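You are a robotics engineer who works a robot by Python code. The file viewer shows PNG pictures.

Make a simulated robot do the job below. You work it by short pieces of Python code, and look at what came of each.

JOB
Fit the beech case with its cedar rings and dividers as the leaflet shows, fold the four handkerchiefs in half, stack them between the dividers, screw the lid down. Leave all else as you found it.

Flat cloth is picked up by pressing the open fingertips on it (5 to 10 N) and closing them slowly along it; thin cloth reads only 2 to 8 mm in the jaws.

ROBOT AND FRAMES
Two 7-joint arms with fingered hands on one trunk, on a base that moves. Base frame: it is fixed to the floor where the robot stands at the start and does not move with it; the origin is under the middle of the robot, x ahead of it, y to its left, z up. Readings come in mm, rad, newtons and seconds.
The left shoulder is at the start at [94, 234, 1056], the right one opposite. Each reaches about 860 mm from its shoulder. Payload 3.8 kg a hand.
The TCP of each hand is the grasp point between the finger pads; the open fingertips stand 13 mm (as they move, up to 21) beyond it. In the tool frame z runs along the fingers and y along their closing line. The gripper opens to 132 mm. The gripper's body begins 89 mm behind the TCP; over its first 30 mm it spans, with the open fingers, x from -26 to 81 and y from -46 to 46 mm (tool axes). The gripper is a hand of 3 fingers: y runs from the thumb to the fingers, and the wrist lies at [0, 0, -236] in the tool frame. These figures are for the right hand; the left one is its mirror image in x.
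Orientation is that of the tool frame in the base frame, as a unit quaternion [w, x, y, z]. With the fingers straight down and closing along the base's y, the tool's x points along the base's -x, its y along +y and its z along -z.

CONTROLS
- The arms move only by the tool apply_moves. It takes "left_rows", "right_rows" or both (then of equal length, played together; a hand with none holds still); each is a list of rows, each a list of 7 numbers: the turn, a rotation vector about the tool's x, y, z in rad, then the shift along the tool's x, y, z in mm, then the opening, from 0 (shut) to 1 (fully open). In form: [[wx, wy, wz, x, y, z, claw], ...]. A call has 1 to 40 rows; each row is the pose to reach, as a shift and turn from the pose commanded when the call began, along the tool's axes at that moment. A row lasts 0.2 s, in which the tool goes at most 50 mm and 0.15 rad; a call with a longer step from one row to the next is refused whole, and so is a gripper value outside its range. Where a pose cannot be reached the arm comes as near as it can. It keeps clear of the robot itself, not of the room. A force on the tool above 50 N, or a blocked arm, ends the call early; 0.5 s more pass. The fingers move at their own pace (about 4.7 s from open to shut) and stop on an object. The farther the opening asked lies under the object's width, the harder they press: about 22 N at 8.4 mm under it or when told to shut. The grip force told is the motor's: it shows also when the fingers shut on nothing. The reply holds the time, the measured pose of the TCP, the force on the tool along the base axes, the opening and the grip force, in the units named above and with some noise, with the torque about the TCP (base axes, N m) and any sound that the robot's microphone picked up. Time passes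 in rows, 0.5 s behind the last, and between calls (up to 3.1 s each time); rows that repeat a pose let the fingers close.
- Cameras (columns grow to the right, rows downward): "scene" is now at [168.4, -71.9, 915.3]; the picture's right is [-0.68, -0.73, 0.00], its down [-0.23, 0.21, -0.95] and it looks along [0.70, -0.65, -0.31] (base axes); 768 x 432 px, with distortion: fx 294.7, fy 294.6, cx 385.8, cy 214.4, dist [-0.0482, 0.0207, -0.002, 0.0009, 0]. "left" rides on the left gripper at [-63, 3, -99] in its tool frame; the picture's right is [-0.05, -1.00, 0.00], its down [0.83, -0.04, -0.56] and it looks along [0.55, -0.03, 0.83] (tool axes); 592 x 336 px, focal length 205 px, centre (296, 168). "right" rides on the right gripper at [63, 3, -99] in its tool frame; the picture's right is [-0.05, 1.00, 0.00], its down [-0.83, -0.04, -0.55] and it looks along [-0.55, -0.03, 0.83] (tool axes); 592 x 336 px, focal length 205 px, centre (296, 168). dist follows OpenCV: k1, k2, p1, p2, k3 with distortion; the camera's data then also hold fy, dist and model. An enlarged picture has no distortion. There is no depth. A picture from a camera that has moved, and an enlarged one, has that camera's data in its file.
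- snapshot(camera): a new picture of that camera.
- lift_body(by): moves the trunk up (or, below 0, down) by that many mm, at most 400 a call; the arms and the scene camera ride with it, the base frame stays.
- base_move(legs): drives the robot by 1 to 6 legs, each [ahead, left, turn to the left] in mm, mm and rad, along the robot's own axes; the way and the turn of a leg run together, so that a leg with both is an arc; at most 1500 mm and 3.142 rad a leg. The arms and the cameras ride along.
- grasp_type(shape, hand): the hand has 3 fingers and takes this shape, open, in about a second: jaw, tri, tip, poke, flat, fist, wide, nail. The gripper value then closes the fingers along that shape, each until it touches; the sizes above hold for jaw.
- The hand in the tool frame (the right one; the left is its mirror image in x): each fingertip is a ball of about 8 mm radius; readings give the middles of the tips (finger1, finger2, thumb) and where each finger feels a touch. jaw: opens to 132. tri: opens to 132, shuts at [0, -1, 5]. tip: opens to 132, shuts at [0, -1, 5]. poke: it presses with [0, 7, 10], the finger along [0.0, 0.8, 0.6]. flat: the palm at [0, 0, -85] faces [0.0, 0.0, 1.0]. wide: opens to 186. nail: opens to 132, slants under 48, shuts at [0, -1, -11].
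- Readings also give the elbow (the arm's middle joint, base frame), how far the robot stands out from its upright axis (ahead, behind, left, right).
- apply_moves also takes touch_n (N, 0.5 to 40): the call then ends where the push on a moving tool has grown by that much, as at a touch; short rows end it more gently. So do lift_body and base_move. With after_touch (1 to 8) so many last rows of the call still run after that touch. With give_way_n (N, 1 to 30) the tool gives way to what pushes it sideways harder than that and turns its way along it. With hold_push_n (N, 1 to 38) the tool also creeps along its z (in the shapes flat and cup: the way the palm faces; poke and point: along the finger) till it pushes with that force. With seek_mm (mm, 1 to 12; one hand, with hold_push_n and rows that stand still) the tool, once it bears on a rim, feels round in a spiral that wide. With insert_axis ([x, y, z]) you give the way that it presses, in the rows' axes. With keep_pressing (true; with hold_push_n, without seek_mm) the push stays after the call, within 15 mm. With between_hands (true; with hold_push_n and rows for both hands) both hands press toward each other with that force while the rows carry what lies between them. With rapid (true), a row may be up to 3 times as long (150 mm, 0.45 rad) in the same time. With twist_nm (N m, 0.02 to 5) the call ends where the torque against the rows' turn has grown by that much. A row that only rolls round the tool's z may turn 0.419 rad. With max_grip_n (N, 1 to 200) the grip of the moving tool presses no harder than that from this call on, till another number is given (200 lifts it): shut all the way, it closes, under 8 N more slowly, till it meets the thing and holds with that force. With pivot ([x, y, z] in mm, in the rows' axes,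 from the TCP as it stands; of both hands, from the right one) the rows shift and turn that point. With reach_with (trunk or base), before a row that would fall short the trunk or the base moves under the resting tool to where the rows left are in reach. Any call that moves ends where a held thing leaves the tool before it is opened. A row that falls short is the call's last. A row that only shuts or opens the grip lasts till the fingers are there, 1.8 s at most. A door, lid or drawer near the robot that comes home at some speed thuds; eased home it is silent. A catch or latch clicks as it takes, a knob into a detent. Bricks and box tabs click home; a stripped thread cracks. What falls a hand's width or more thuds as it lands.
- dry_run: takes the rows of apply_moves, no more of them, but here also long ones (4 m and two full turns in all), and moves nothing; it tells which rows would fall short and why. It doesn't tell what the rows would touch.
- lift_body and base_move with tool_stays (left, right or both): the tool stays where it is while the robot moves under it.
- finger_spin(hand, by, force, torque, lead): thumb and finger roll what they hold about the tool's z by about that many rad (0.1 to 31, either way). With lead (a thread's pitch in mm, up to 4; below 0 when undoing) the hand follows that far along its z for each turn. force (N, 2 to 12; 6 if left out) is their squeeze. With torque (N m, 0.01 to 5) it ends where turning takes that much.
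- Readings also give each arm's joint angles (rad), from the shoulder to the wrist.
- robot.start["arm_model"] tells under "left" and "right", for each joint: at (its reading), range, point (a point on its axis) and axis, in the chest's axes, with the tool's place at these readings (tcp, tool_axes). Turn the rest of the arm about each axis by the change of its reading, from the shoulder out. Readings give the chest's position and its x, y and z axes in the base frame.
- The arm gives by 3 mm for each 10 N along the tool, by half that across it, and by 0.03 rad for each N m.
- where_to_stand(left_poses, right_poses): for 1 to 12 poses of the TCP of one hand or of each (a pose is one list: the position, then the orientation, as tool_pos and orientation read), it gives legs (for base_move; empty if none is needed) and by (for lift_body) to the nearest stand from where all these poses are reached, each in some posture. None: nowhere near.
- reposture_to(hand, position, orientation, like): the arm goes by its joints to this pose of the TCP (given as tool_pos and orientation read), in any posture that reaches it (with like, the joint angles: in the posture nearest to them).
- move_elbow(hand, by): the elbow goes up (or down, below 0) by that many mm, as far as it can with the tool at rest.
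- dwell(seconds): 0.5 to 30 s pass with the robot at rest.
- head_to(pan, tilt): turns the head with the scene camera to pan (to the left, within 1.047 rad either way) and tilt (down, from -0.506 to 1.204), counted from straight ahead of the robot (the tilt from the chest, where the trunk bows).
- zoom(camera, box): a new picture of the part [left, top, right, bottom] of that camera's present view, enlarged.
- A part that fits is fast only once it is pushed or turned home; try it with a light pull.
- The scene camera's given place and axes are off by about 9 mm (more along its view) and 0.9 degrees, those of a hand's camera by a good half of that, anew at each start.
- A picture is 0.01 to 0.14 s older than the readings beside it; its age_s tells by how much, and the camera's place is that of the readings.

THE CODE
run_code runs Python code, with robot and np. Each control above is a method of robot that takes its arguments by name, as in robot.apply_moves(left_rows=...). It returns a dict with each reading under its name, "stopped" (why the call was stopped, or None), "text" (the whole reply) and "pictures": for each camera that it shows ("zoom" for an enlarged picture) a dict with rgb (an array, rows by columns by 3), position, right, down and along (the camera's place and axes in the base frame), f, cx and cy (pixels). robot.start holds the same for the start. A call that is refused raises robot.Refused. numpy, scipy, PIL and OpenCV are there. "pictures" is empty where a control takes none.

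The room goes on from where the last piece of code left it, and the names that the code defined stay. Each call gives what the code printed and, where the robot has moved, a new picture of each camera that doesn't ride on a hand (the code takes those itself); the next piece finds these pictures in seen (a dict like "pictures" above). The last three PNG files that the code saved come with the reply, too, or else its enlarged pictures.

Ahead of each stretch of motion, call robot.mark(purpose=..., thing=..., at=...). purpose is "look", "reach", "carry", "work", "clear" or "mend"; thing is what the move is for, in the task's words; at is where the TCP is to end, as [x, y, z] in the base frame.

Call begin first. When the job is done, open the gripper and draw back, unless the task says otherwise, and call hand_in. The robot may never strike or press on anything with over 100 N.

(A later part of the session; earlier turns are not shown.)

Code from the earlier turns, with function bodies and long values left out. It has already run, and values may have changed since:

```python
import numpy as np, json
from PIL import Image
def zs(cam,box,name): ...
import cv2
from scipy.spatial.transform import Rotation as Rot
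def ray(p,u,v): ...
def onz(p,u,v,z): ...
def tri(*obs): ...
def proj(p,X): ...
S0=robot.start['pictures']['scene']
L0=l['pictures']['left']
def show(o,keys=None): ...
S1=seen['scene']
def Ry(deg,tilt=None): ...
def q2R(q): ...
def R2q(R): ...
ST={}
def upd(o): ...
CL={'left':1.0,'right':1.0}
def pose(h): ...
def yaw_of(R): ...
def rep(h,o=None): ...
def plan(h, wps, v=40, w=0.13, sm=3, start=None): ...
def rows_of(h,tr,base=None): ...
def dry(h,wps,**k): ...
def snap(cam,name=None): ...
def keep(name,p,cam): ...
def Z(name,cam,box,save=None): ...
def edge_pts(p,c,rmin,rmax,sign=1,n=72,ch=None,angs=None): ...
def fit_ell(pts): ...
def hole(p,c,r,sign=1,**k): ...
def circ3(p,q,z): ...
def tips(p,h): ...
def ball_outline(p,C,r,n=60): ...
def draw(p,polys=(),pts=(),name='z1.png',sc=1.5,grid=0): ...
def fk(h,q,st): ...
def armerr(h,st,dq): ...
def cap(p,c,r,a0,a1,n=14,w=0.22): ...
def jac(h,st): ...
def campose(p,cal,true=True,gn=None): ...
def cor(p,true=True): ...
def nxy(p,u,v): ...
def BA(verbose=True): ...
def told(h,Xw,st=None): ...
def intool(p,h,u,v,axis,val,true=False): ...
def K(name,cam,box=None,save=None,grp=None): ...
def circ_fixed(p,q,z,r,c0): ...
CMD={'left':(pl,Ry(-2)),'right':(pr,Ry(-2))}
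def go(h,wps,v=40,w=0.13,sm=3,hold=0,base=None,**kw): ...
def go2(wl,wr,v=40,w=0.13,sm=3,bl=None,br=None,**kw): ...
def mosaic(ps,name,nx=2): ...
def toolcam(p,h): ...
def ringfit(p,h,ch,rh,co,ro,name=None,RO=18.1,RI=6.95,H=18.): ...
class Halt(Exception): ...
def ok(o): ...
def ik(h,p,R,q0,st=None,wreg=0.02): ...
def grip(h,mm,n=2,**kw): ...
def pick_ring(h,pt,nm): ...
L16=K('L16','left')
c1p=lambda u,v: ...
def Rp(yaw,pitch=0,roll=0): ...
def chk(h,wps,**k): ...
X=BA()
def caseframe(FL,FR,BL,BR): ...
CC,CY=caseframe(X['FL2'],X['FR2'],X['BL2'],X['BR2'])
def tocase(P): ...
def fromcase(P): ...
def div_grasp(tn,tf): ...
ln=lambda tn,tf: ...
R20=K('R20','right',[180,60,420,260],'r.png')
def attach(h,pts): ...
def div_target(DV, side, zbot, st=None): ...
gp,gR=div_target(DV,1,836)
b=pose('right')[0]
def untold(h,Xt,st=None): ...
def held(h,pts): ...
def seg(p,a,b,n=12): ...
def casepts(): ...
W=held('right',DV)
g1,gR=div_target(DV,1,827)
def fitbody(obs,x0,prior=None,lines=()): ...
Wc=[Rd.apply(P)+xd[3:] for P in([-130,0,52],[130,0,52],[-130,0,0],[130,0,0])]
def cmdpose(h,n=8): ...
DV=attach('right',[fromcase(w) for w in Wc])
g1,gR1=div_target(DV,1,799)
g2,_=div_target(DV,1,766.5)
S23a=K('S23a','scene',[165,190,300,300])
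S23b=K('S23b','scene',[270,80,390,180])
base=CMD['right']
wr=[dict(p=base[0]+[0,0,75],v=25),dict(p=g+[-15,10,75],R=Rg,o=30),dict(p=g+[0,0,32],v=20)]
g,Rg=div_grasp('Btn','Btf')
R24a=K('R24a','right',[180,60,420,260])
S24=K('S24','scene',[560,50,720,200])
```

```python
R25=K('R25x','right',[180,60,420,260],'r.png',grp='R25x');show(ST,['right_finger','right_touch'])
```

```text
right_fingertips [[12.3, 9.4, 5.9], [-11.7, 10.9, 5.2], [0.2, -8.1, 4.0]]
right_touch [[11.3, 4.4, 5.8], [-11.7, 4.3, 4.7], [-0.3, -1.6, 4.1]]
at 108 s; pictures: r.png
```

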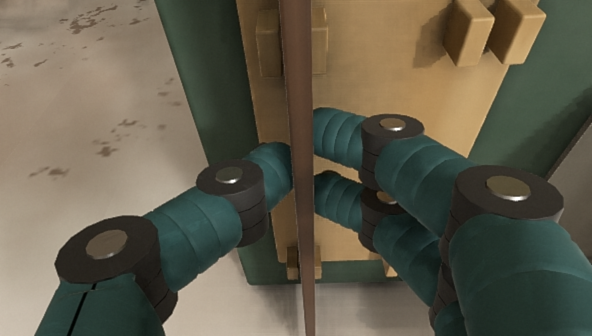

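```python
DV=attach('right',[X['Btn'],X['Btf'],X['Btn']-[0,0,52],X['Btf']-[0,0,52]])
for d_ in DV: d_[1]=1.3
gp,gR=div_target(DV,-1,833);gp[0]-=0.5;b=pose('right')[0]
wr=[dict(p=b+[0,0,40],v=14),dict(p=b+[-10,0,85],v=30),dict(p=[630,-1200,905]),dict(p=gp+[0,-5,38],R=gR),dict(p=gp,v=14)]
chk('right',wr+[dict(p=gp-[0,0,70])])
robot.mark(purpose='carry',thing='second divider to the right slots',at=gp.tolist())
ok(go('right',wr))
W=held('right',DV);print([tocase(w) for w in W])
S25a=K('S25a','scene',[385,195,520,305]);S25b=K('S25b','scene',[380,60,500,160]);L25=K('L25','left',[215,240,445,336]);R25a=K('R25a','right',[255,190,355,285])
import os
def ov(p,pts,sc=1.0,polys=()):
    q=cor(p);draw(p,polys=[[proj(q,x) for x in pl] for pl in polys],pts=[proj(q,x) for x in pts],name='/tmp/tmp_ov.png',sc=sc);return np.array(Image.open('/tmp/tmp_ov.png'))
mosaic([ov(S25a,W+casepts()),ov(S25b,W+casepts())],'z1.png');mosaic([ov(L25,W+casepts()),ov(R25a,W+casepts())],'z2.png')
```

```text
right t 112.8 p [ 586.9 -907.5  872.7] yaw -4.4 z [0.257, -0.024, -0.966] open 0.0 grip 21.5 F [-1.0, 0.2, -0.7] T [-0.03, -0.15, 0.0] stop None
    {'right_touch': [[11.5, 3.9, 6.0], [-12.0, 4.0, 4.4], [-0.1, -2.3, 5.4]]}
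[array([-132.5,  -81.6,  883. ]), array([127.1, -80.8, 883.9]), array([-132.3,  -81.8,  831. ]), array([127.3, -80.9, 831.9])]
at 113 s; pictures: scene, z1.png, tmp_ov.png, z2.png
```

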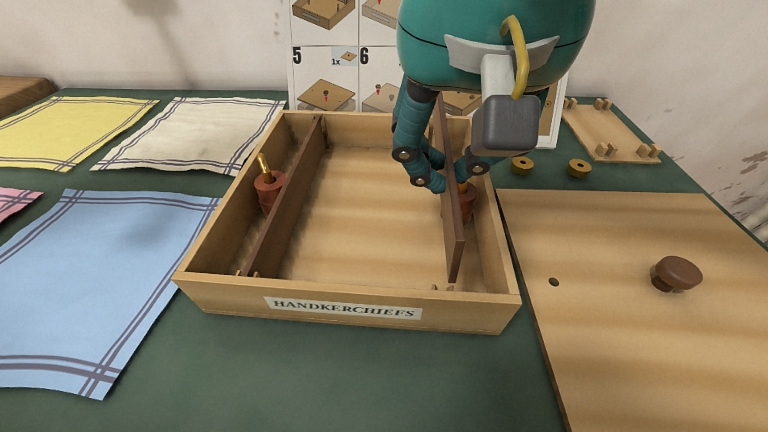

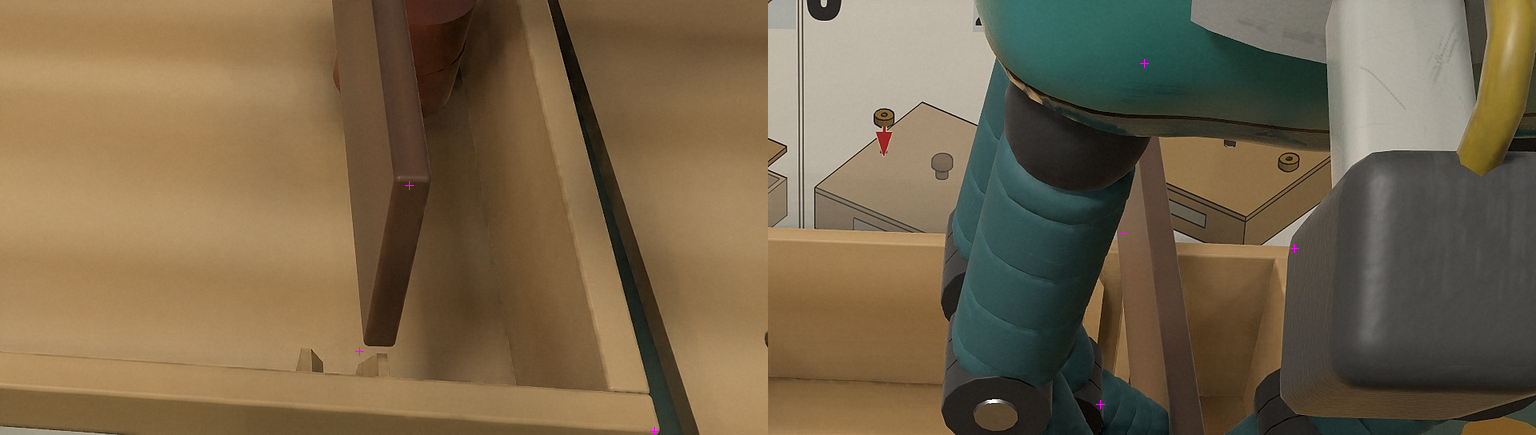

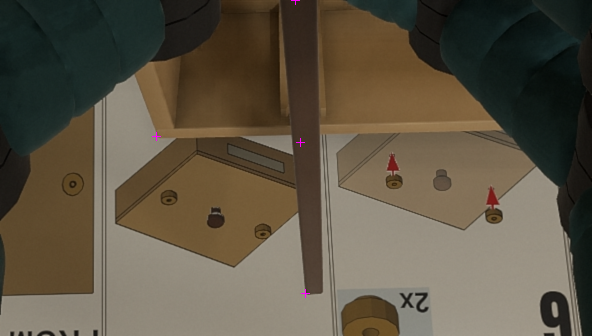

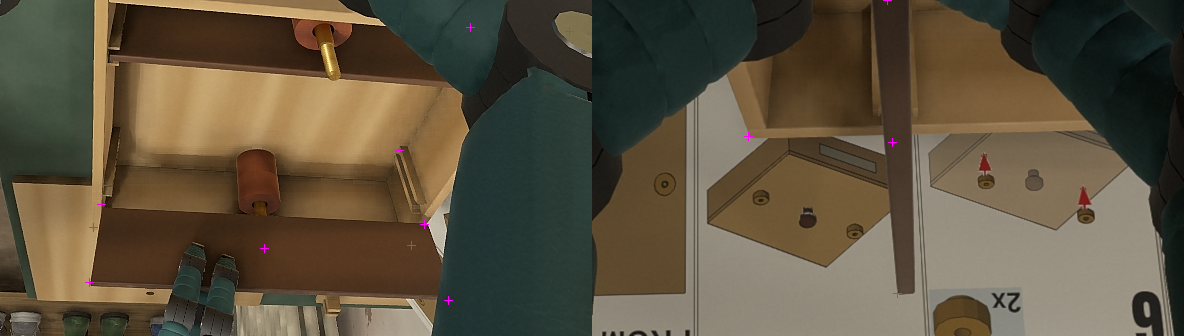

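```python
qa,qb,ql,qr=cor(S25a),cor(S25b),cor(L25),cor(R25a)
offL=proj(ql,fromcase([0,108.5,844.4]))-np.array([333,75]);offR=proj(qr,fromcase([140,-138,822.3]))-np.array([159,139]);offS=proj(qa,fromcase([-140,-138,822.3]))-np.array([660,432]);print(offL,offR,offS)
print('front ribs',[tocase(onz(qa,u,v,812)) for u,v in((307,349),(382,354))],'front wall',tocase(onz(qa,400,377,822.3)),tocase(onz(qa,400,414,822.3)))
ob=[(qa,[-130,0,52],412.5,177,1.5),(qa,[-130,0,0],380,347,1.5),(ql,[-130,3,0],104+offL[0],208+offL[1],2),(ql,[-130,-3,52],91+offL[0],286+offL[1],2),(ql,[130,3,0],428+offL[0],222+offL[1],3),(qr,[130,0,52],314+offR[0],293+offR[1],2.5)]
li=[(qa,[-130,3,0],[130,3,0],333,10,1.5),(qa,[-130,-3,52],[130,-3,52],403,0,1.5),(qb,[-130,-3,52],[130,-3,52],1157-768,140,1.5),(qb,[-130,3,0],[130,3,0],1119-768,250,2),(qb,[-130,3,0],[130,3,0],1133-768,340,2)]
xd=fitbody(ob,np.array([0,0,0,0,-80,832.]),lines=li)
Rd=Rot.from_rotvec(xd[:3]);Wc=[Rd.apply(P)+xd[3:] for P in([-130,0,52],[130,0,52],[-130,0,0],[130,0,0])];print(Wc)
print(cmdpose('right'),pose('right')[0])
```

```text
[2.9 0.5] [-2.8 -2.6] [-5.7 -0.9]
front ribs [array([-121.4,  -74.4,  812. ]), array([-121.4,  -90. ,  812. ])] front wall [-132.3  -90.9  822.3] [-140.2  -90.2  822.3]
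rot deg [-4.12, 0.08, 0.75] pos [ -0.8 -84.3 830.7] res [-0.7  0.   0.7 -0.8 -1.6 -1.5 -1.  -0.9 -1.6 -0.1  0.2 -0.  -0.7 -0.2 -1.1 -0.2  2.6]
[array([-130.7,  -82.2,  882.8]), array([129.3, -78.8, 882.3]), array([-130.8,  -86. ,  830.9]), array([129.2, -82.6, 830.5])]
[ 587.2 -908.   873. ] [ 586.9 -907.5  872.7]
at 113 s; pictures: scene
```

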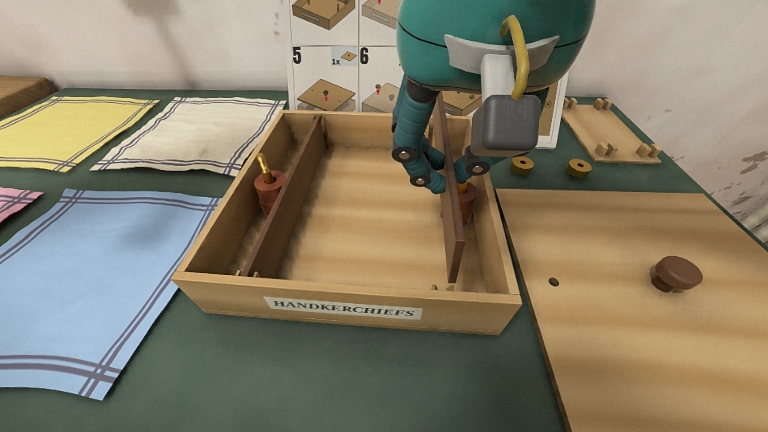

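```python
DV=attach('right',[fromcase(w) for w in Wc])
g1,gR1=div_target(DV,-1,826);g2,_=div_target(DV,-1,766.5);g1[0]-=0.8;g2[0]-=0.8;print(g1,g2,yaw_of(gR1),np.round(gR1[:,2],3).tolist())
wr=[dict(p=g1,R=gR1,v=3,w=0.025),dict(p=g1-[0,0,22],v=3),dict(p=g2,v=4.5)]
chk('right',wr,sm=1)
robot.mark(purpose='carry',thing='second divider into the right slots',at=g2.tolist())
o=go('right',wr,sm=1,touch_n=7)
print([tocase(w) for w in held('right',DV)])
S26a=K('S26a','scene',[385,195,520,305]);S26b=K('S26b','scene',[380,80,500,180]);mosaic([S26a,S26b],'z1.png');L26=K('L26','left',[215,220,445,336],'z3.png')
```

```text
[ 586.9 -906.4  867.9] [ 586.6 -906.5  808.4] -5.1847157389331935 [0.264, 0.042, -0.964]
right t 116.4 p [ 586.3 -906.6  834.7] yaw -5.0 z [0.27, 0.04, -0.962] open 0.0 grip 21.7 F [-0.7, 0.4, -0.7] T [-0.03, -0.12, 0.01] stop stopped in row 16 (right hand): the force on the tool changed by as much as was asked; the commanded pose now lies on the row's line, as far along as the tool got
    {'right_touch': [[10.7, 3.8, 6.2], [-11.8, 4.3, 4.1], [0.3, -2.1, 3.8]], 'stopped in row 16 (right hand)': "the force on the tool changed by as much as was asked; the commanded pose now lies on the row's line, as far along as the tool got"}
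[array([-131.2,  -81. ,  844.2]), array([128.8, -80.5, 845.8]), array([-130.9,  -81.1,  792.2]), array([129.1, -80.6, 793.8])]
at 116 s; pictures: scene, z1.png, z3.png
```

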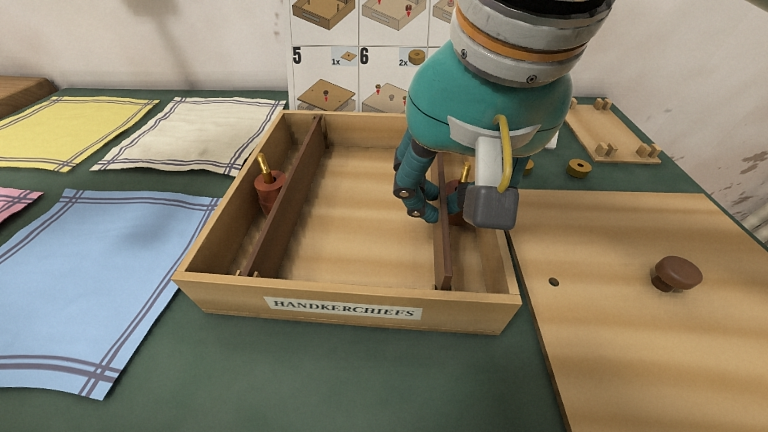

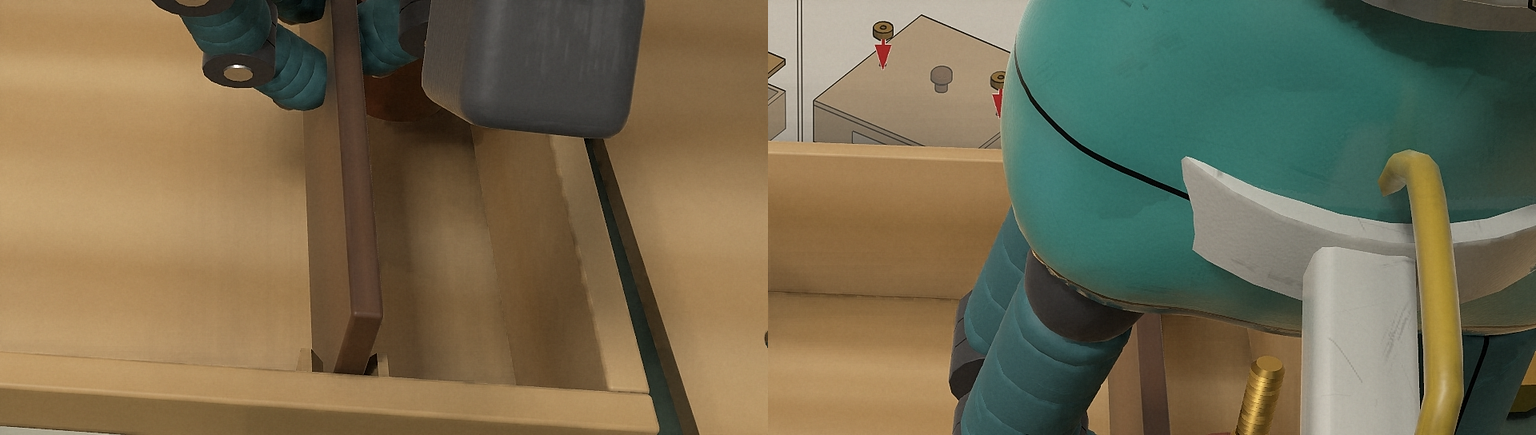

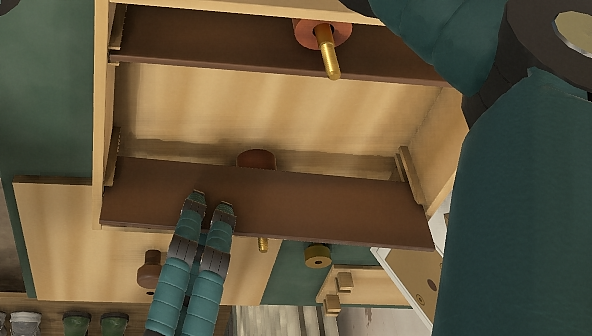

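```python
W=held('right',DV);R26=K('R26','right',[255,190,355,300])
qa,ql,qr=cor(S26a),cor(L26),cor(R26)
offL=proj(ql,fromcase([0,108.5,844.4]))-np.array([333,75])
print(offL,[proj(ql,w)-offL for w in W],proj(qa,W[0]),proj(qr,W[1]))
mosaic([ov(L26,W+casepts()),ov(R26,W+casepts())],'z2.png')
print(cmdpose('right'),pose('right')[0]);show(ST,['right_joint','right_wrist'])
```

```text
[3.1 0.1] [array([ 97.5, 222.3]), array([429.1, 243.1]), array([108. , 156.3]), array([408.2, 177.8])] [366.1 309.2] [311.1 249. ]
[ 587.1 -906.9  834.8] [ 586.3 -906.6  834.7]
right_wrist_force [-0.7, 0.4, -0.7]
right_wrist_torque [-0.03, -0.12, 0.01]
right_joint angles [0.869, 0.513, -0.897, 2.065, -2.461, 1.827, 2.981]
at 116 s; pictures: scene, tmp_ov.png, z2.png
```

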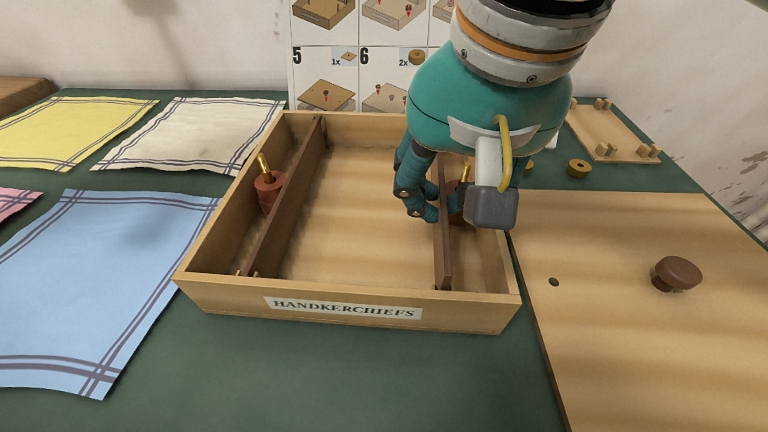

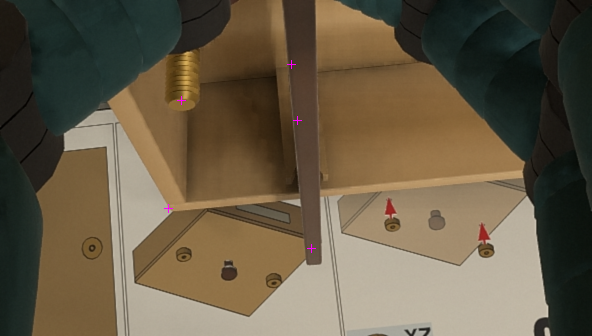

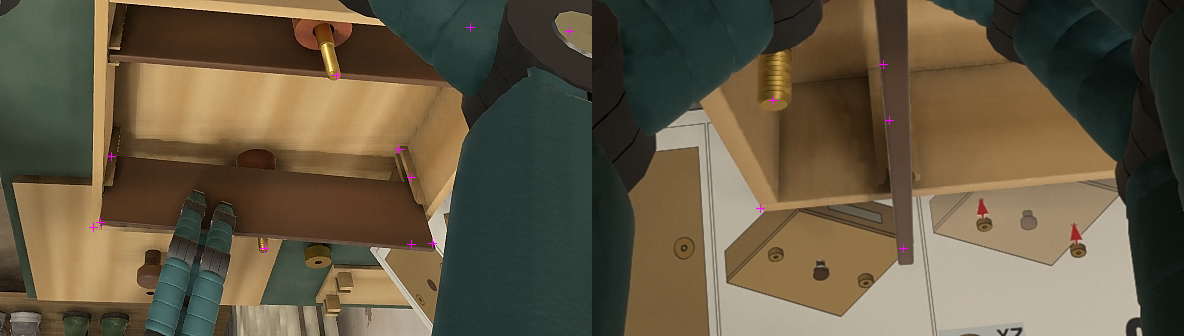

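```python
offR=proj(qr,fromcase([140,-138,822.3]))-np.array([171,211])
ob=[(qa,[-130,0,52],367,317,1.5),(ql,[-130,3,0],116+offL[0],156+offL[1],2),(ql,[-130,-3,52],100+offL[0],225+offL[1],2),(ql,[130,-3,52],435+offL[0],252+offL[1],2.5),(qr,[130,0,52],314+offR[0],264+offR[1],2.5)]
li=[(qa,[-130,3,0],[130,3,0],305,130,1.5),(qa,[-130,3,0],[130,3,0],312,345,1.5),(qa,[-130,-3,52],[130,-3,52],358,0,1.5),(ql,[-130,3,0],[130,3,0],400+offL[0],181+offL[1],2)]
xd=fitbody(ob,np.array([0,0,0,0,-80,795.]),lines=li)
Rd=Rot.from_rotvec(xd[:3]);Wc=[Rd.apply(P)+xd[3:] for P in([-130,0,52],[130,0,52],[-130,0,0],[130,0,0])];print(Wc)
DV=attach('right',[fromcase(w) for w in Wc])
g1,gR1=div_target(DV,-1,792);g2,_=div_target(DV,-1,766.5);g1[0]-=0.5;g2[0]-=0.5;print(g1,g2,yaw_of(gR1),np.round(gR1[:,2],3).tolist())
assert np.linalg.norm(g1-pose('right')[0])<6
wr=[dict(p=g1,R=gR1,v=3,w=0.025),dict(p=g2,v=4)]
chk('right',wr,sm=1)
robot.mark(purpose='carry',thing='second divider into the right slots',at=g2.tolist())
o=go('right',wr,sm=1,touch_n=10)
print([tocase(w) for w in held('right',DV)])
S27a=K('S27a','scene',[385,195,520,305],'z1.png');L27=K('L27','left',[215,220,445,336],'z3.png')
```

```text
rot deg [-0.03, -2.06, 0.13] pos [  1.  -81.5 794.1] res [ 0.6 -1.  -2.5 -2.1 -0.7 -2.1 -2.   0.1 -0.4  0.7  0.4 -0.6  0.7  0. ]
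[array([-130.8,  -81.8,  841.4]), array([129. , -81.2, 850.8]), array([-128.9,  -81.8,  789.5]), array([130.9, -81.3, 798.8])]
[ 586.4 -905.6  834.4] [ 586.3 -905.6  808.9] -5.313024898000932 [0.235, 0.043, -0.971]
right t 118.4 p [ 587.6 -905.5  810.1] yaw -5.2 z [0.231, 0.048, -0.972] open 0.3 grip 22.1 F [-0.7, 0.0, 1.7] T [0.0, -0.08, -0.01] stop None
    {'right_touch': [[11.7, 3.9, 5.0], [-11.4, 5.3, 3.8], [-0.4, -1.8, 4.0]]}
[array([-129.2,  -80.6,  820.1]), array([130.8, -80. , 818.9]), array([-129.5,  -80.4,  768.1]), array([130.5, -79.8, 766.9])]
at 118 s; pictures: scene, z1.png, z3.png
```

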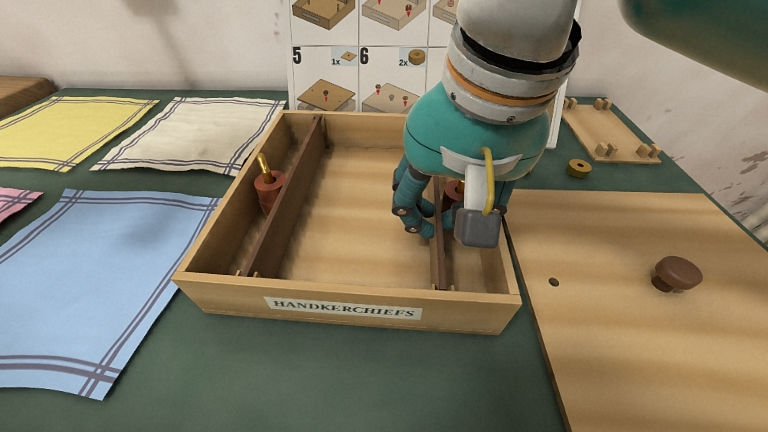

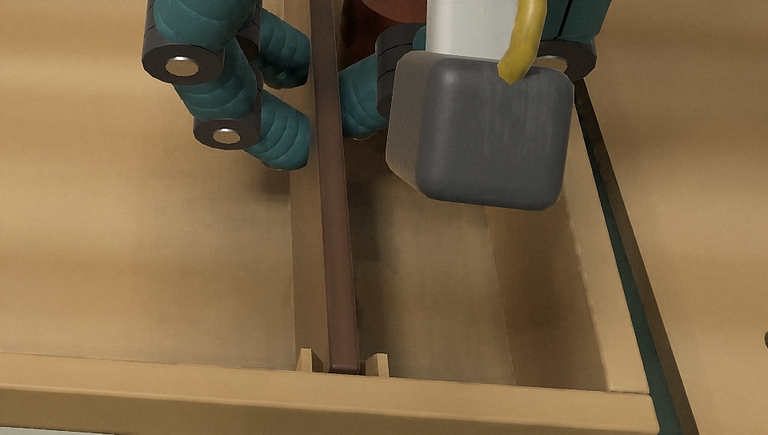

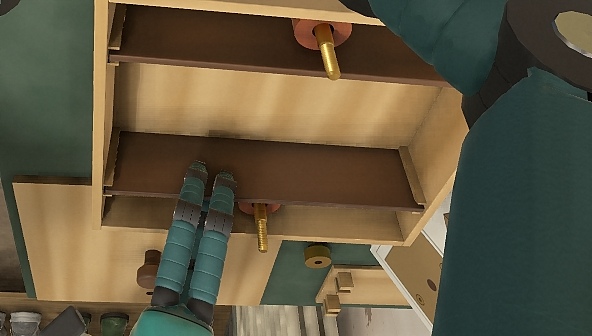

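```python
S28=K('S28','scene',[0,80,300,250],'z1.png');L28=K('L28','left',None,'l.png')
zc=761
for n,p,cs in [('blue',S1,[(0,412),(234,393),(283,254),(141,258)]),('white',S1,[(155,244),(285,238),(305,186),(211,188)]),('yellow',S1,[(0,252),(134,246),(197,192),(102,194)]),
  ('blue0',S0,[(412,214),(491,191),(411,174),(338,186)]),('pink0',S0,[(235,266),(399,219),(325,190),(203,210)]),('yellow0',S0,[(195,207),(313,187),(280,171),(180,183)]),('white0',S0,[(325,184),(400,171),(358,161),(290,168)])]:
    P=np.array([onz(cor(p),*c,zc) for c in cs])[:,:2];print(n,P.tolist().__repr__()[:0],P.round(0).tolist(),'sides',np.linalg.norm(P-np.roll(P,-1,0),axis=1))
```

```text
blue  [[460.0, -418.0], [443.0, -630.0], [674.0, -647.0], [697.0, -411.0]] sides [213.  231.7 236.7 236.6]
white  [[737.0, -413.0], [723.0, -643.0], [953.0, -660.0], [979.0, -427.0]] sides [230.4 231.1 234.6 241.9]
yellow  [[751.0, -165.0], [736.0, -379.0], [959.0, -401.0], [984.0, -173.0]] sides [214.1 224.3 229.6 232.8]
blue0  [[464.0, -408.0], [449.0, -637.0], [684.0, -649.0], [705.0, -431.0]] sides [229.2 235.1 218.4 242.1]
pink0  [[479.0, -143.0], [462.0, -376.0], [694.0, -391.0], [721.0, -165.0]] sides [233.7 232.7 226.9 243.1]
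yellow0  [[750.0, -159.0], [735.0, -386.0], [969.0, -415.0], [993.0, -176.0]] sides [227.4 235.6 241.  243.7]
white0  [[742.0, -421.0], [734.0, -658.0], [957.0, -685.0], [994.0, -458.0]] sides [237.3 225.  230.1 254.8]
at 118 s; pictures: z1.png, l.png
```

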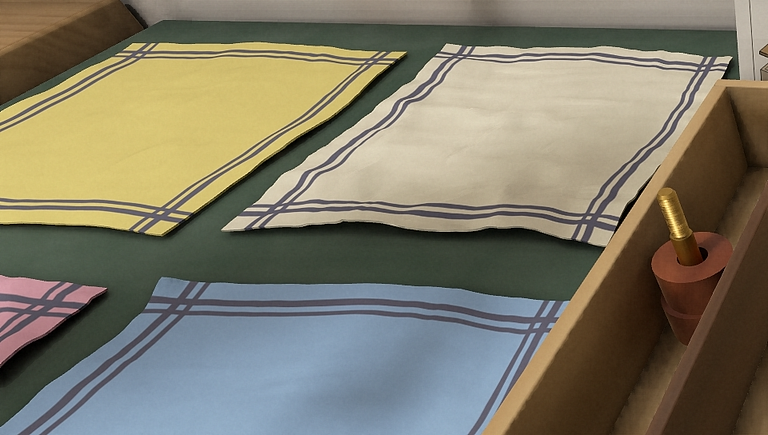

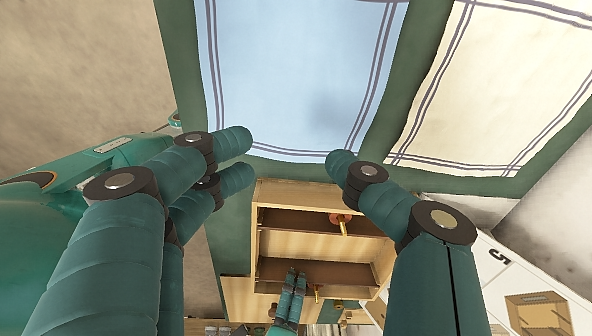

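```python
L29=K('L29','left',[0,90,260,336],'z1.png')
Image.fromarray(cv2.resize(L16['rgb'][20:336,0:280],None,fx=3,fy=3,interpolation=cv2.INTER_CUBIC)).save('z2.png')
Image.fromarray(cv2.resize(L0['rgb'][90:336,130:400],None,fx=3,fy=3,interpolation=cv2.INTER_CUBIC)).save('z3.png')
print(L16['position'],L29['position'],ST['chest position'])
```

```text
[ 537.2 -527.1 1043.1] [ 563.3 -468.6 1043.2] [184.3, -850.8, 1179.3]
at 118 s; pictures: z1.png, z2.png, z3.png
```

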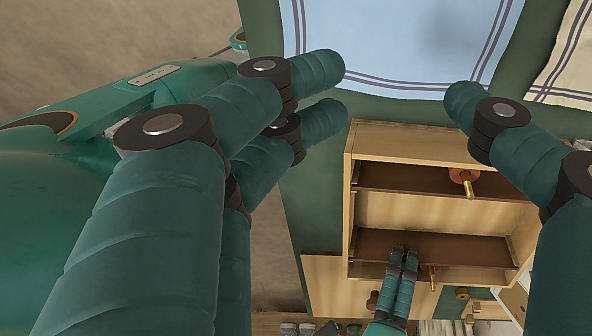

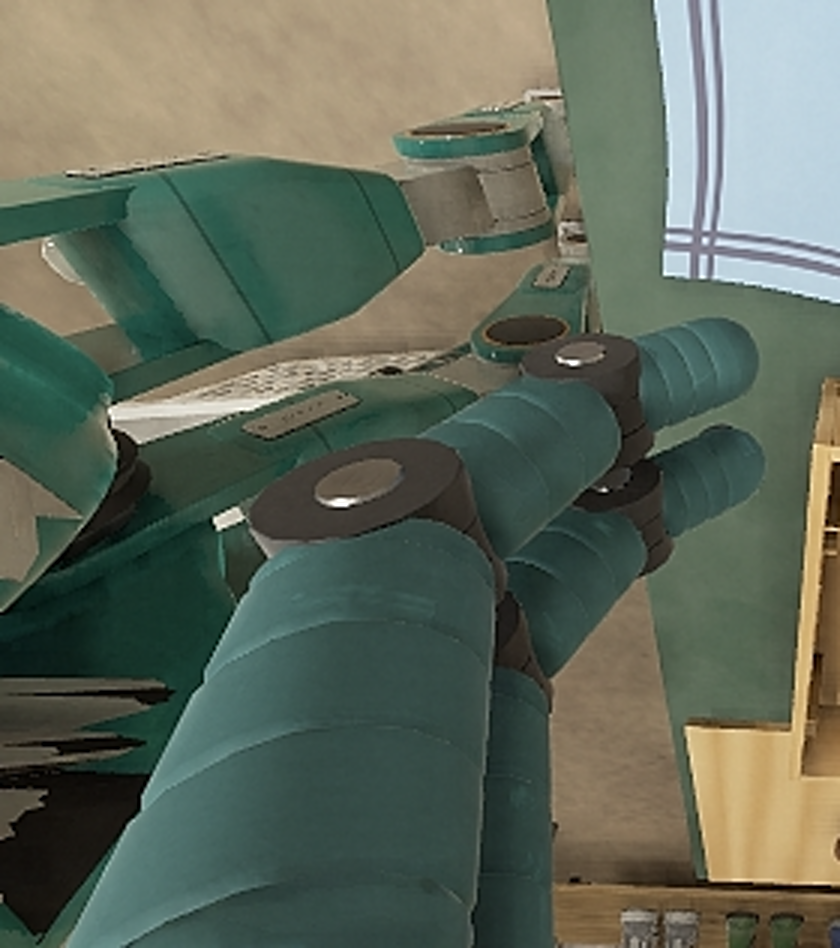

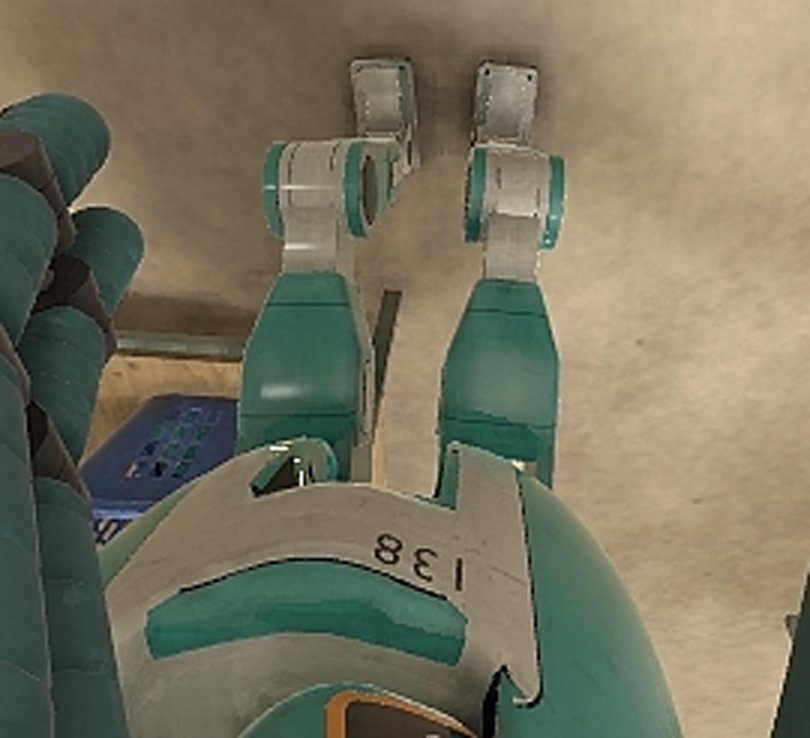

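```python
print('shut finger',intool(R20,'right',390,125,0,21),intool(R20,'right',508,187,0,21),'thumb',intool(R20,'right',221,176,0,9),intool(R20,'right',93,246,0,9))
def pair(c,ang,z,half,flip):
    # ang: direction of the crease from the right hand to the left hand, degrees from +x
    d=np.array([np.cos(np.radians(ang)),np.sin(np.radians(ang)),0]);c=np.array([c[0],c[1],z],float)
    return (c+half*d,Ry(ang-180*flip)),(c-half*d,Ry(ang))
def test(base,flip,cloth,half=84):
    sh=np.array([195-base[0]-30,-850-base[1],50.])
    A0=fromcase([0,62,0]);A1=fromcase([0,-27,0]);ca=180+np.degrees(CY)
    seq=[(cloth,86,930),(cloth,86,773),(cloth,86,900),((np.array(cloth)+A0[:2])/2,130,975),(A0,ca,975),(A0,ca,875),(A1,ca,795)]
    Ls=[];Rs=[];pl_,Rl_=pose('left');pr_,Rr_=pose('right')
    Ls.append((np.array([520,-600,950.]),Ry(0 if flip else 88)));Rs.append((pr_+[0,0,120],Ry(30)))
    for c,an,z in seq:
        l_,r_=pair(c,an,z,half,flip);Ls.append((l_[0]+sh,l_[1]));Rs.append((r_[0]+sh,r_[1]))
    o_=robot.dry_run(left_rows=rows_of('left',[(p,R,0.1) for p,R in Ls]),right_rows=rows_of('right',[(p,R,0.1) for p,R in Rs]))
    print(base,flip,cloth,[l for l in o_['text'].split('\n') if 'fingertips' not in l])
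for flip in(0,1):
    for base in[(265,-600),(240,-640)]:
        for cloth in[(570,-525),(845,-535)]:
            try: test(base,flip,cloth)
            except robot.Refused as e: print('refused',e)
```

```text
shut finger [ 21.   24.4 -12.1] [ 21.   39.1 -41. ] thumb [  9.  -20.8 -14. ] [  9.  -43.8 -40. ]
(265, -600) 0 (570, -525) ['right hand would fall short: row 6, 7, 8 (row 6: joint 6, 7 at its end (1 is at the shoulder); short by 52.0 mm and 3.159 rad; another posture of the arm reaches the last pose; with reach_with the robot looks for a place from which the rows are in reach)']
(265, -600) 0 (845, -535) ['right hand would fall short: row 6, 7, 8 (row 6: joint 6, 7 at its end (1 is at the shoulder); short by 48.0 mm and 2.915 rad; another posture of the arm reaches the last pose; with reach_with the robot looks for a place from which the rows are in reach)']
(240, -640) 0 (570, -525) ['right hand would fall short: row 6, 7, 8 (row 6: joint 6, 7 at its end (1 is at the shoulder); short by 52.0 mm and 3.142 rad; another posture of the arm reaches the last pose; with reach_with the robot looks for a place from which the rows are in reach)']
(240, -640) 0 (845, -535) ['right hand would fall short: row 6, 7, 8 (row 6: joint 6, 7 at its end (1 is at the shoulder); short by 48.0 mm and 2.88 rad; another posture of the arm reaches the last pose; with reach_with the robot looks for a place from which the rows are in reach)']
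(265, -600) 1 (570, -525) ['left hand would fall short: row 2, 3, 4, 5 (row 2: joint 3, 7 at its end (1 is at the shoulder); short by 30.0 mm and 1.309 rad; the last pose is in reach with the trunk moved by -150.0 mm; with reach_with the robot looks for a place from which the rows are in reach)', 'right hand would fall short: row 6, 7, 8 (row 6: joint 6, 7 at its end (1 is at the shoulder); short by 52.0 mm and 3.159 rad; another posture of the arm reaches the last pose; with reach_with the robot looks for a place from which the rows are in reach)']
(265, -600) 1 (845, -535) ['left hand would fall short: row 2, 3, 4, 5 (row 2: joint 3, 7 at its end (1 is at the shoulder); short by 24.0 mm and 0.489 rad; the last pose is in reach with the trunk moved by -150.0 mm; with reach_with the robot looks for a place from which the rows are in reach)', 'right hand would fall short: row 6, 7, 8 (row 6: joint 6, 7 at its end (1 is at the shoulder); short by 48.0 mm and 2.915 rad; another posture of the arm reaches the last pose; with reach_with the robot looks for a place from which the rows are in reach)']
(240, -640) 1 (570, -525) ['left hand would fall short: row 2, 3, 4, 5 (row 2: joint 3, 7 at its end (1 is at the shoulder); short by 17.0 mm and 1.204 rad; the last pose is in reach with the trunk moved by -150.0 mm; with reach_with the robot looks for a place from which the rows are in reach)', 'right hand would fall short: row 6, 7, 8 (row 6: joint 6, 7 at its end (1 is at the shoulder); short by 52.0 mm and 3.142 rad; another posture of the arm reaches the last pose; with reach_with the robot looks for a place from which the rows are in reach)']
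(240, -640) 1 (845, -535) ['left hand would fall short: row 2, 3, 4, 5 (row 2: joint 3, 7 at its end (1 is at the shoulder); short by 22.0 mm and 0.401 rad; the last pose is in reach with the trunk moved by -150.0 mm; with reach_with the robot looks for a place from which the rows are in reach)', 'right hand would fall short: row 6, 7, 8 (row 6: joint 6, 7 at its end (1 is at the shoulder); short by 48.0 mm and 2.88 rad; another posture of the arm reaches the last pose; with reach_with the robot looks for a place from which the rows are in reach)']
at 118 s; pictures: scene
```

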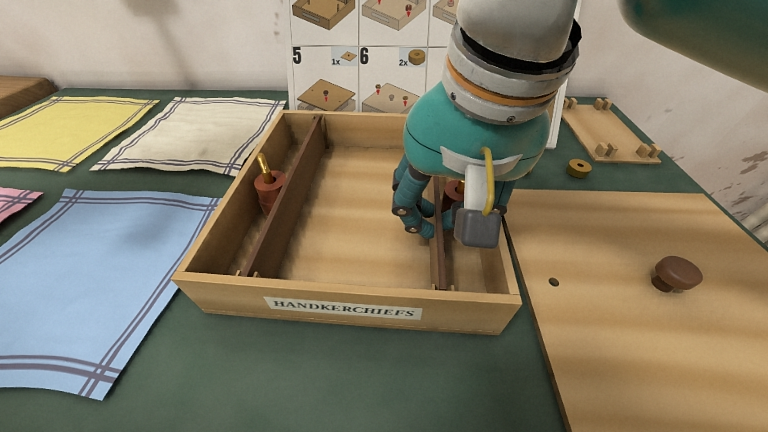

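```python
base=CMD['right']
robot.mark(purpose='clear',thing='second divider',at=(base[0]+[0,0,80]).tolist())
ok(grip('right',16,1))
l_,r_=pair((572-70,-527-250),86,975,84,0)
wr=[dict(p=base[0]+[0,0,75],v=25),dict(p=r_[0],R=r_[1],o=40)];wl=[dict(p=pose('left')[0],n=4),dict(p=l_[0],R=l_[1],o=40,v=20)]
chk('right',wr,start=base);chk('left',wl)
robot.mark(purpose='reach',thing='blue handkerchief',at=[566,-611,925])
ok(go2(wl,wr,br=base))
assert pose('right')[0][2]>960 and pose('left')[0][2]>960
o=ok(upd(robot.base_move(legs=[[69,250,0]])));show(o,['robot','stopped'])
o=ok(upd(robot.lift_body(by=-50)));rep('left');rep('right',o);show(o,['chest','joint a','elbow'])
o=upd(robot.head_to(pan=-0.2,tilt=0.95))
L30=K('L30','left',None,'l.png');R30=K('R30','right',None,'r.png');S30=K('S30','scene')
```

```text
right t 119.7 p [ 587.1 -905.6  809. ] yaw -5.3 z [0.229, 0.048, -0.972] open 17.1 grip 0.0 F [-0.4, 0.0, -0.3] T [0.02, -0.09, 0.0] stop None
    {'left_mean force': [0.05, -0.13, -0.16], 'right_mean force': [-0.58, 0.08, 0.99]}
left t 123.7 p [ 507.7 -693.3  975.1] yaw 85.9 z [0.0, 0.003, -1.0] open 40.9 grip 0.1 F [-0.1, 0.0, -0.3] T [-0.02, 0.01, 0.0] stop None
right t 123.7 p [ 497.4 -861.6  975.9] yaw 85.7 z [-0.003, 0.0, -1.0] open 40.2 grip 0.0 F [-0.1, 0.2, -0.4] T [-0.02, -0.03, -0.01] stop None
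stopped None
robot x, y, heading [267.1, -600.6, -0.0]
left t 127.8 p [ 575.8 -443.5  926.4] yaw 86.0 z [0.006, -0.0, -1.0] open 40.9 grip 0.1 F [0.1, -0.2, -0.2] T [0.03, 0.03, 0.01] stop None
right t 127.8 p [ 566.4 -611.6  926.8] yaw 86.2 z [-0.001, 0.004, -1.0] open 40.2 grip 0.1 F [-0.5, -0.2, 0.1] T [0.03, -0.08, -0.02] stop None
left_joint angles [1.4, 1.089, -0.787, 2.48, -1.504, 1.81, 1.595]
left_elbow [573.0, -152.9, 1090.1]
right_joint angles [1.681, 0.6, -1.04, 2.236, -1.576, 1.801, 2.032]
right_elbow [651.1, -891.1, 1094.0]
chest position [288.2, -602.3, 1129.2]
chest axes [[0.9407, 0.002, -0.3393], [-0.0021, 1.0, 0.0001], [0.3393, 0.0006, 0.9407]]
at 129 s; pictures: scene, l.png, r.png
```

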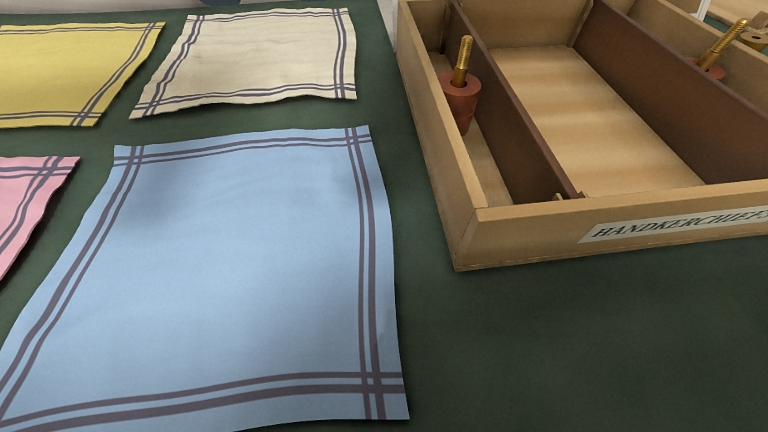

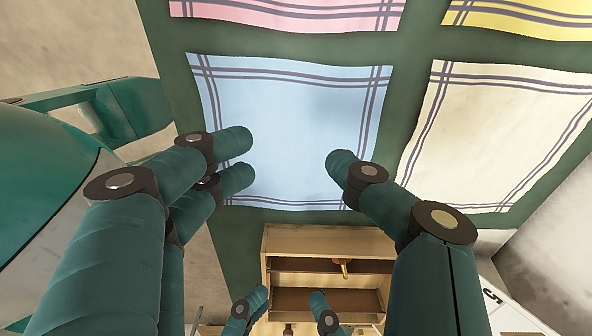

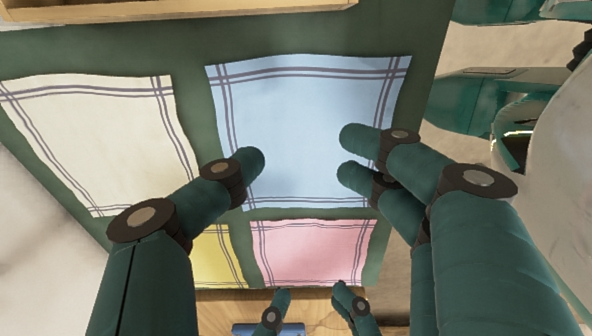

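```python
qL,qR,qS=cor(L30),cor(R30),cor(S30)
Cb=dict(NL=tri((qL,186.5,53),(cor(S0),412,214)),FL=tri((qL,393.5,66),(qS,114.5,145),(cor(S1),141,258)),NR=tri((qR,411.5,56),(qS,409,419.5),(cor(S1),234,393)),FR=tri((qR,205,66),(qS,368,125),(cor(S1),283,254)))
for k,v in Cb.items():print(k,v)
print('white',tri((qL,433,60),(qS,129,119)),tri((qR,170,75),(qS,357,99)),tri((qR,93,217),(qS,187,15)),tri((qL,508,211),(qS,348,8)))
print('case',proj(qS,fromcase([-140,138,822.3])),proj(qS,fromcase([0,108.5,844.4])))
def midline(C):
    a_=(C['NL']+C['FL'])/2;b_=(C['NR']+C['FR'])/2;c=(a_+b_)/2;d=a_-b_;return c,np.degrees(np.arctan2(d[1],d[0])),np.linalg.norm(d[:2]),np.linalg.norm((C['FL']+C['FR']-C['NL']-C['NR'])[:2])/2
Cb={k:v[0] for k,v in Cb.items()};print(midline(Cb))
```

```text
NL (array([ 460.3, -403.2,  762.9]), [0.4, 0.4])
FL (array([ 687.4, -419.7,  768.6]), [1.3, 0.3, 1.1])
NR (array([ 440.8, -631.1,  764. ]), [1.3, 1.4, 0.3])
FR (array([ 669.3, -648.6,  765.3]), [1.9, 1.7, 0.9])
white (array([ 732.8, -415.9,  763.6]), [0.5, 0.5]) (array([ 713.6, -644.7,  764.9]), [1.7, 1.7]) (array([ 963.6, -434.4,  765.7]), [2.9, 2.9]) (array([ 955.4, -663.5,  760.2]), [0.3, 0.3])
case [476.5 220.8] [466.5  38.8]
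(array([ 564.4, -525.6,  765.2]), np.float64(85.298567784069), np.float64(229.1780309451143), np.float64(228.4193457460272))
at 129 s; pictures: none, as the robot has not moved
```

```python
HALF=82
def pairT(c,ang,z,half=None,lean=0):
    l_,r_=pair(c,ang,z,half or HALF,0);return (told('left',l_[0]),l_[1]),(told('right',r_[0]),r_[1])
def both(rows_l,rows_r,**kw):
    o=upd(robot.apply_moves(left_rows=rows_l,right_rows=rows_r,**kw));CL['left']=rows_l[-1][6];CL['right']=rows_r[-1][6];rep('left');rep('right',o);return o
c,an,_,_=midline(Cb)
l_,r_=pairT(c,an,783)
wl=[dict(p=l_[0]+[0,0,30],R=l_[1],v=30,o=40),dict(p=l_[0],v=15)];wr=[dict(p=r_[0]+[0,0,30],R=r_[1],v=30,o=40),dict(p=r_[0],v=15)]
chk('left',wl+[dict(p=l_[0]-[0,0,15])]);chk('right',wr+[dict(p=r_[0]-[0,0,15])])
robot.mark(purpose='reach',thing='blue handkerchief',at=(r_[0]-[0,0,9]).tolist())
ok(go2(wl,wr,sm=2))
L31=K('L31','left');R31=K('R31','right');mosaic([L31,R31],'z1.png')
```

```text
left t 130.9 p [ 571.8 -440.7  782.1] yaw 85.5 z [0.0, 0.0, -1.0] open 40.9 grip 0.2 F [0.0, -0.2, -0.2] T [0.0, 0.03, 0.02] stop None
right t 130.9 p [ 556.4 -608.7  781.5] yaw 85.2 z [-0.004, 0.002, -1.0] open 40.2 grip 0.1 F [-0.5, 0.1, 0.0] T [-0.01, -0.1, 0.0] stop None
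at 131 s; pictures: scene, z1.png
```

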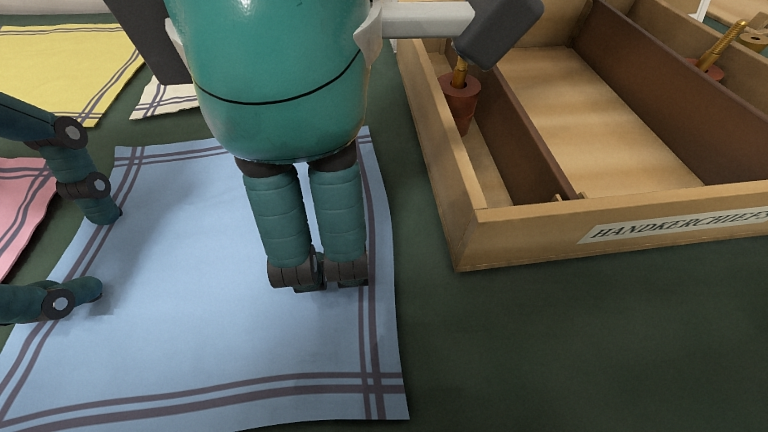

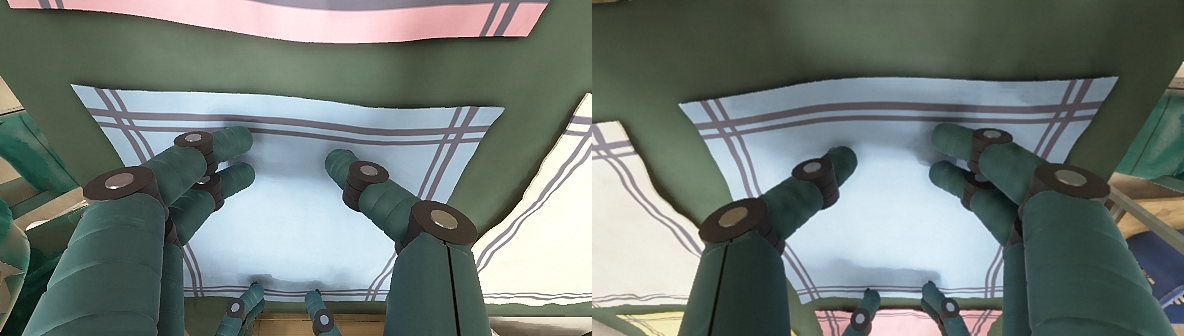

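```python
def tool_y(p,h,uvs,z=765):
    P,R=pose(h);return [np.round(R.T@(told(h,onz(cor(p),u,v,z))-P),1) for u,v in uvs]
a_=tool_y(L31,'left',[(71,84),(504,107)]);b_=tool_y(R31,'right',[(86,103),(526,76)]);print(a_,b_)
if abs(a_[0][1]+a_[1][1]+1)/2>3 or abs(b_[0][1]+b_[1][1]+1)/2>3: raise Halt('off centre')
robot.mark(purpose='work',thing='pinch the blue handkerchief at its midline',at=(r_[0]-[0,0,9]).tolist())
still=lambda mm,n:[[0,0,0,0,0,0,mm/132]]*n
o=both(still(40,7),still(40,7),hold_push_n=7,max_grip_n=25)
```

```text
[array([-33.2, 113.6,  17.7]), array([ -32.7, -117.2,   17.8])] [array([  34. , -114.4,   17.9]), array([ 35.4, 114.5,  17.7])]
left t 132.7 p [ 571.6 -440.6  773.5] yaw 85.4 z [-0.001, 0.001, -1.0] open 39.2 grip 0.1 F [0.1, 1.6, 9.7] T [0.03, 0.08, 0.0] stop None
right t 132.7 p [ 555.3 -608.5  771.7] yaw 85.2 z [-0.008, 0.003, -1.0] open 40.2 grip 0.0 F [-0.5, -1.5, 9.6] T [0.02, 0.13, 0.01] stop None
    {'left_mean force': [0.01, 0.61, 4.16], 'right_mean force': [-0.38, -0.46, 4.07]}
at 133 s; pictures: scene
```

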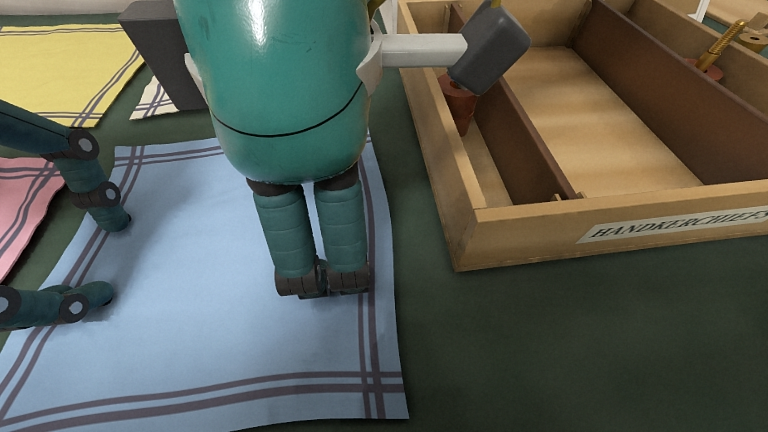

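```python
close=[[0,0,0,0,0,0,m/132] for m in (36,32,28,24,20,16,12,8,4,0,0,0)]
o=both(close,close,hold_push_n=7);show(o,['finger','touch'])
L32=K('L32','left');R32=K('R32','right');L32a=K('L32a','left',[200,90,400,204]);R32a=K('R32a','right',[200,90,400,204]);mosaic([L32,R32,L32a,R32a],'z1.png')
```

```text
left t 138.6 p [ 571.  -441.3  772.1] yaw 85.4 z [-0.003, 0.0, -1.0] open 4.5 grip 22.5 F [-1.9, -0.7, 7.9] T [0.01, 0.04, 0.03] stop None
right t 138.6 p [ 554.8 -608.1  769.4] yaw 85.4 z [-0.003, 0.006, -1.0] open 3.1 grip 21.5 F [-1.6, 0.4, 7.1] T [0.01, -0.03, 0.02] stop None
    {'left_mean force': [-0.1, 0.29, 6.67], 'right_mean force': [-1.21, -0.39, 6.53]}
left_fingertips [[-11.6, 7.2, 4.0], [11.3, 3.9, 3.7], [0.1, -6.9, 2.3]]
right_fingertips [[12.6, 3.5, 3.1], [-11.3, 4.6, 2.8], [-0.2, -5.0, 0.8]]
at 139 s; pictures: scene, z1.png
```

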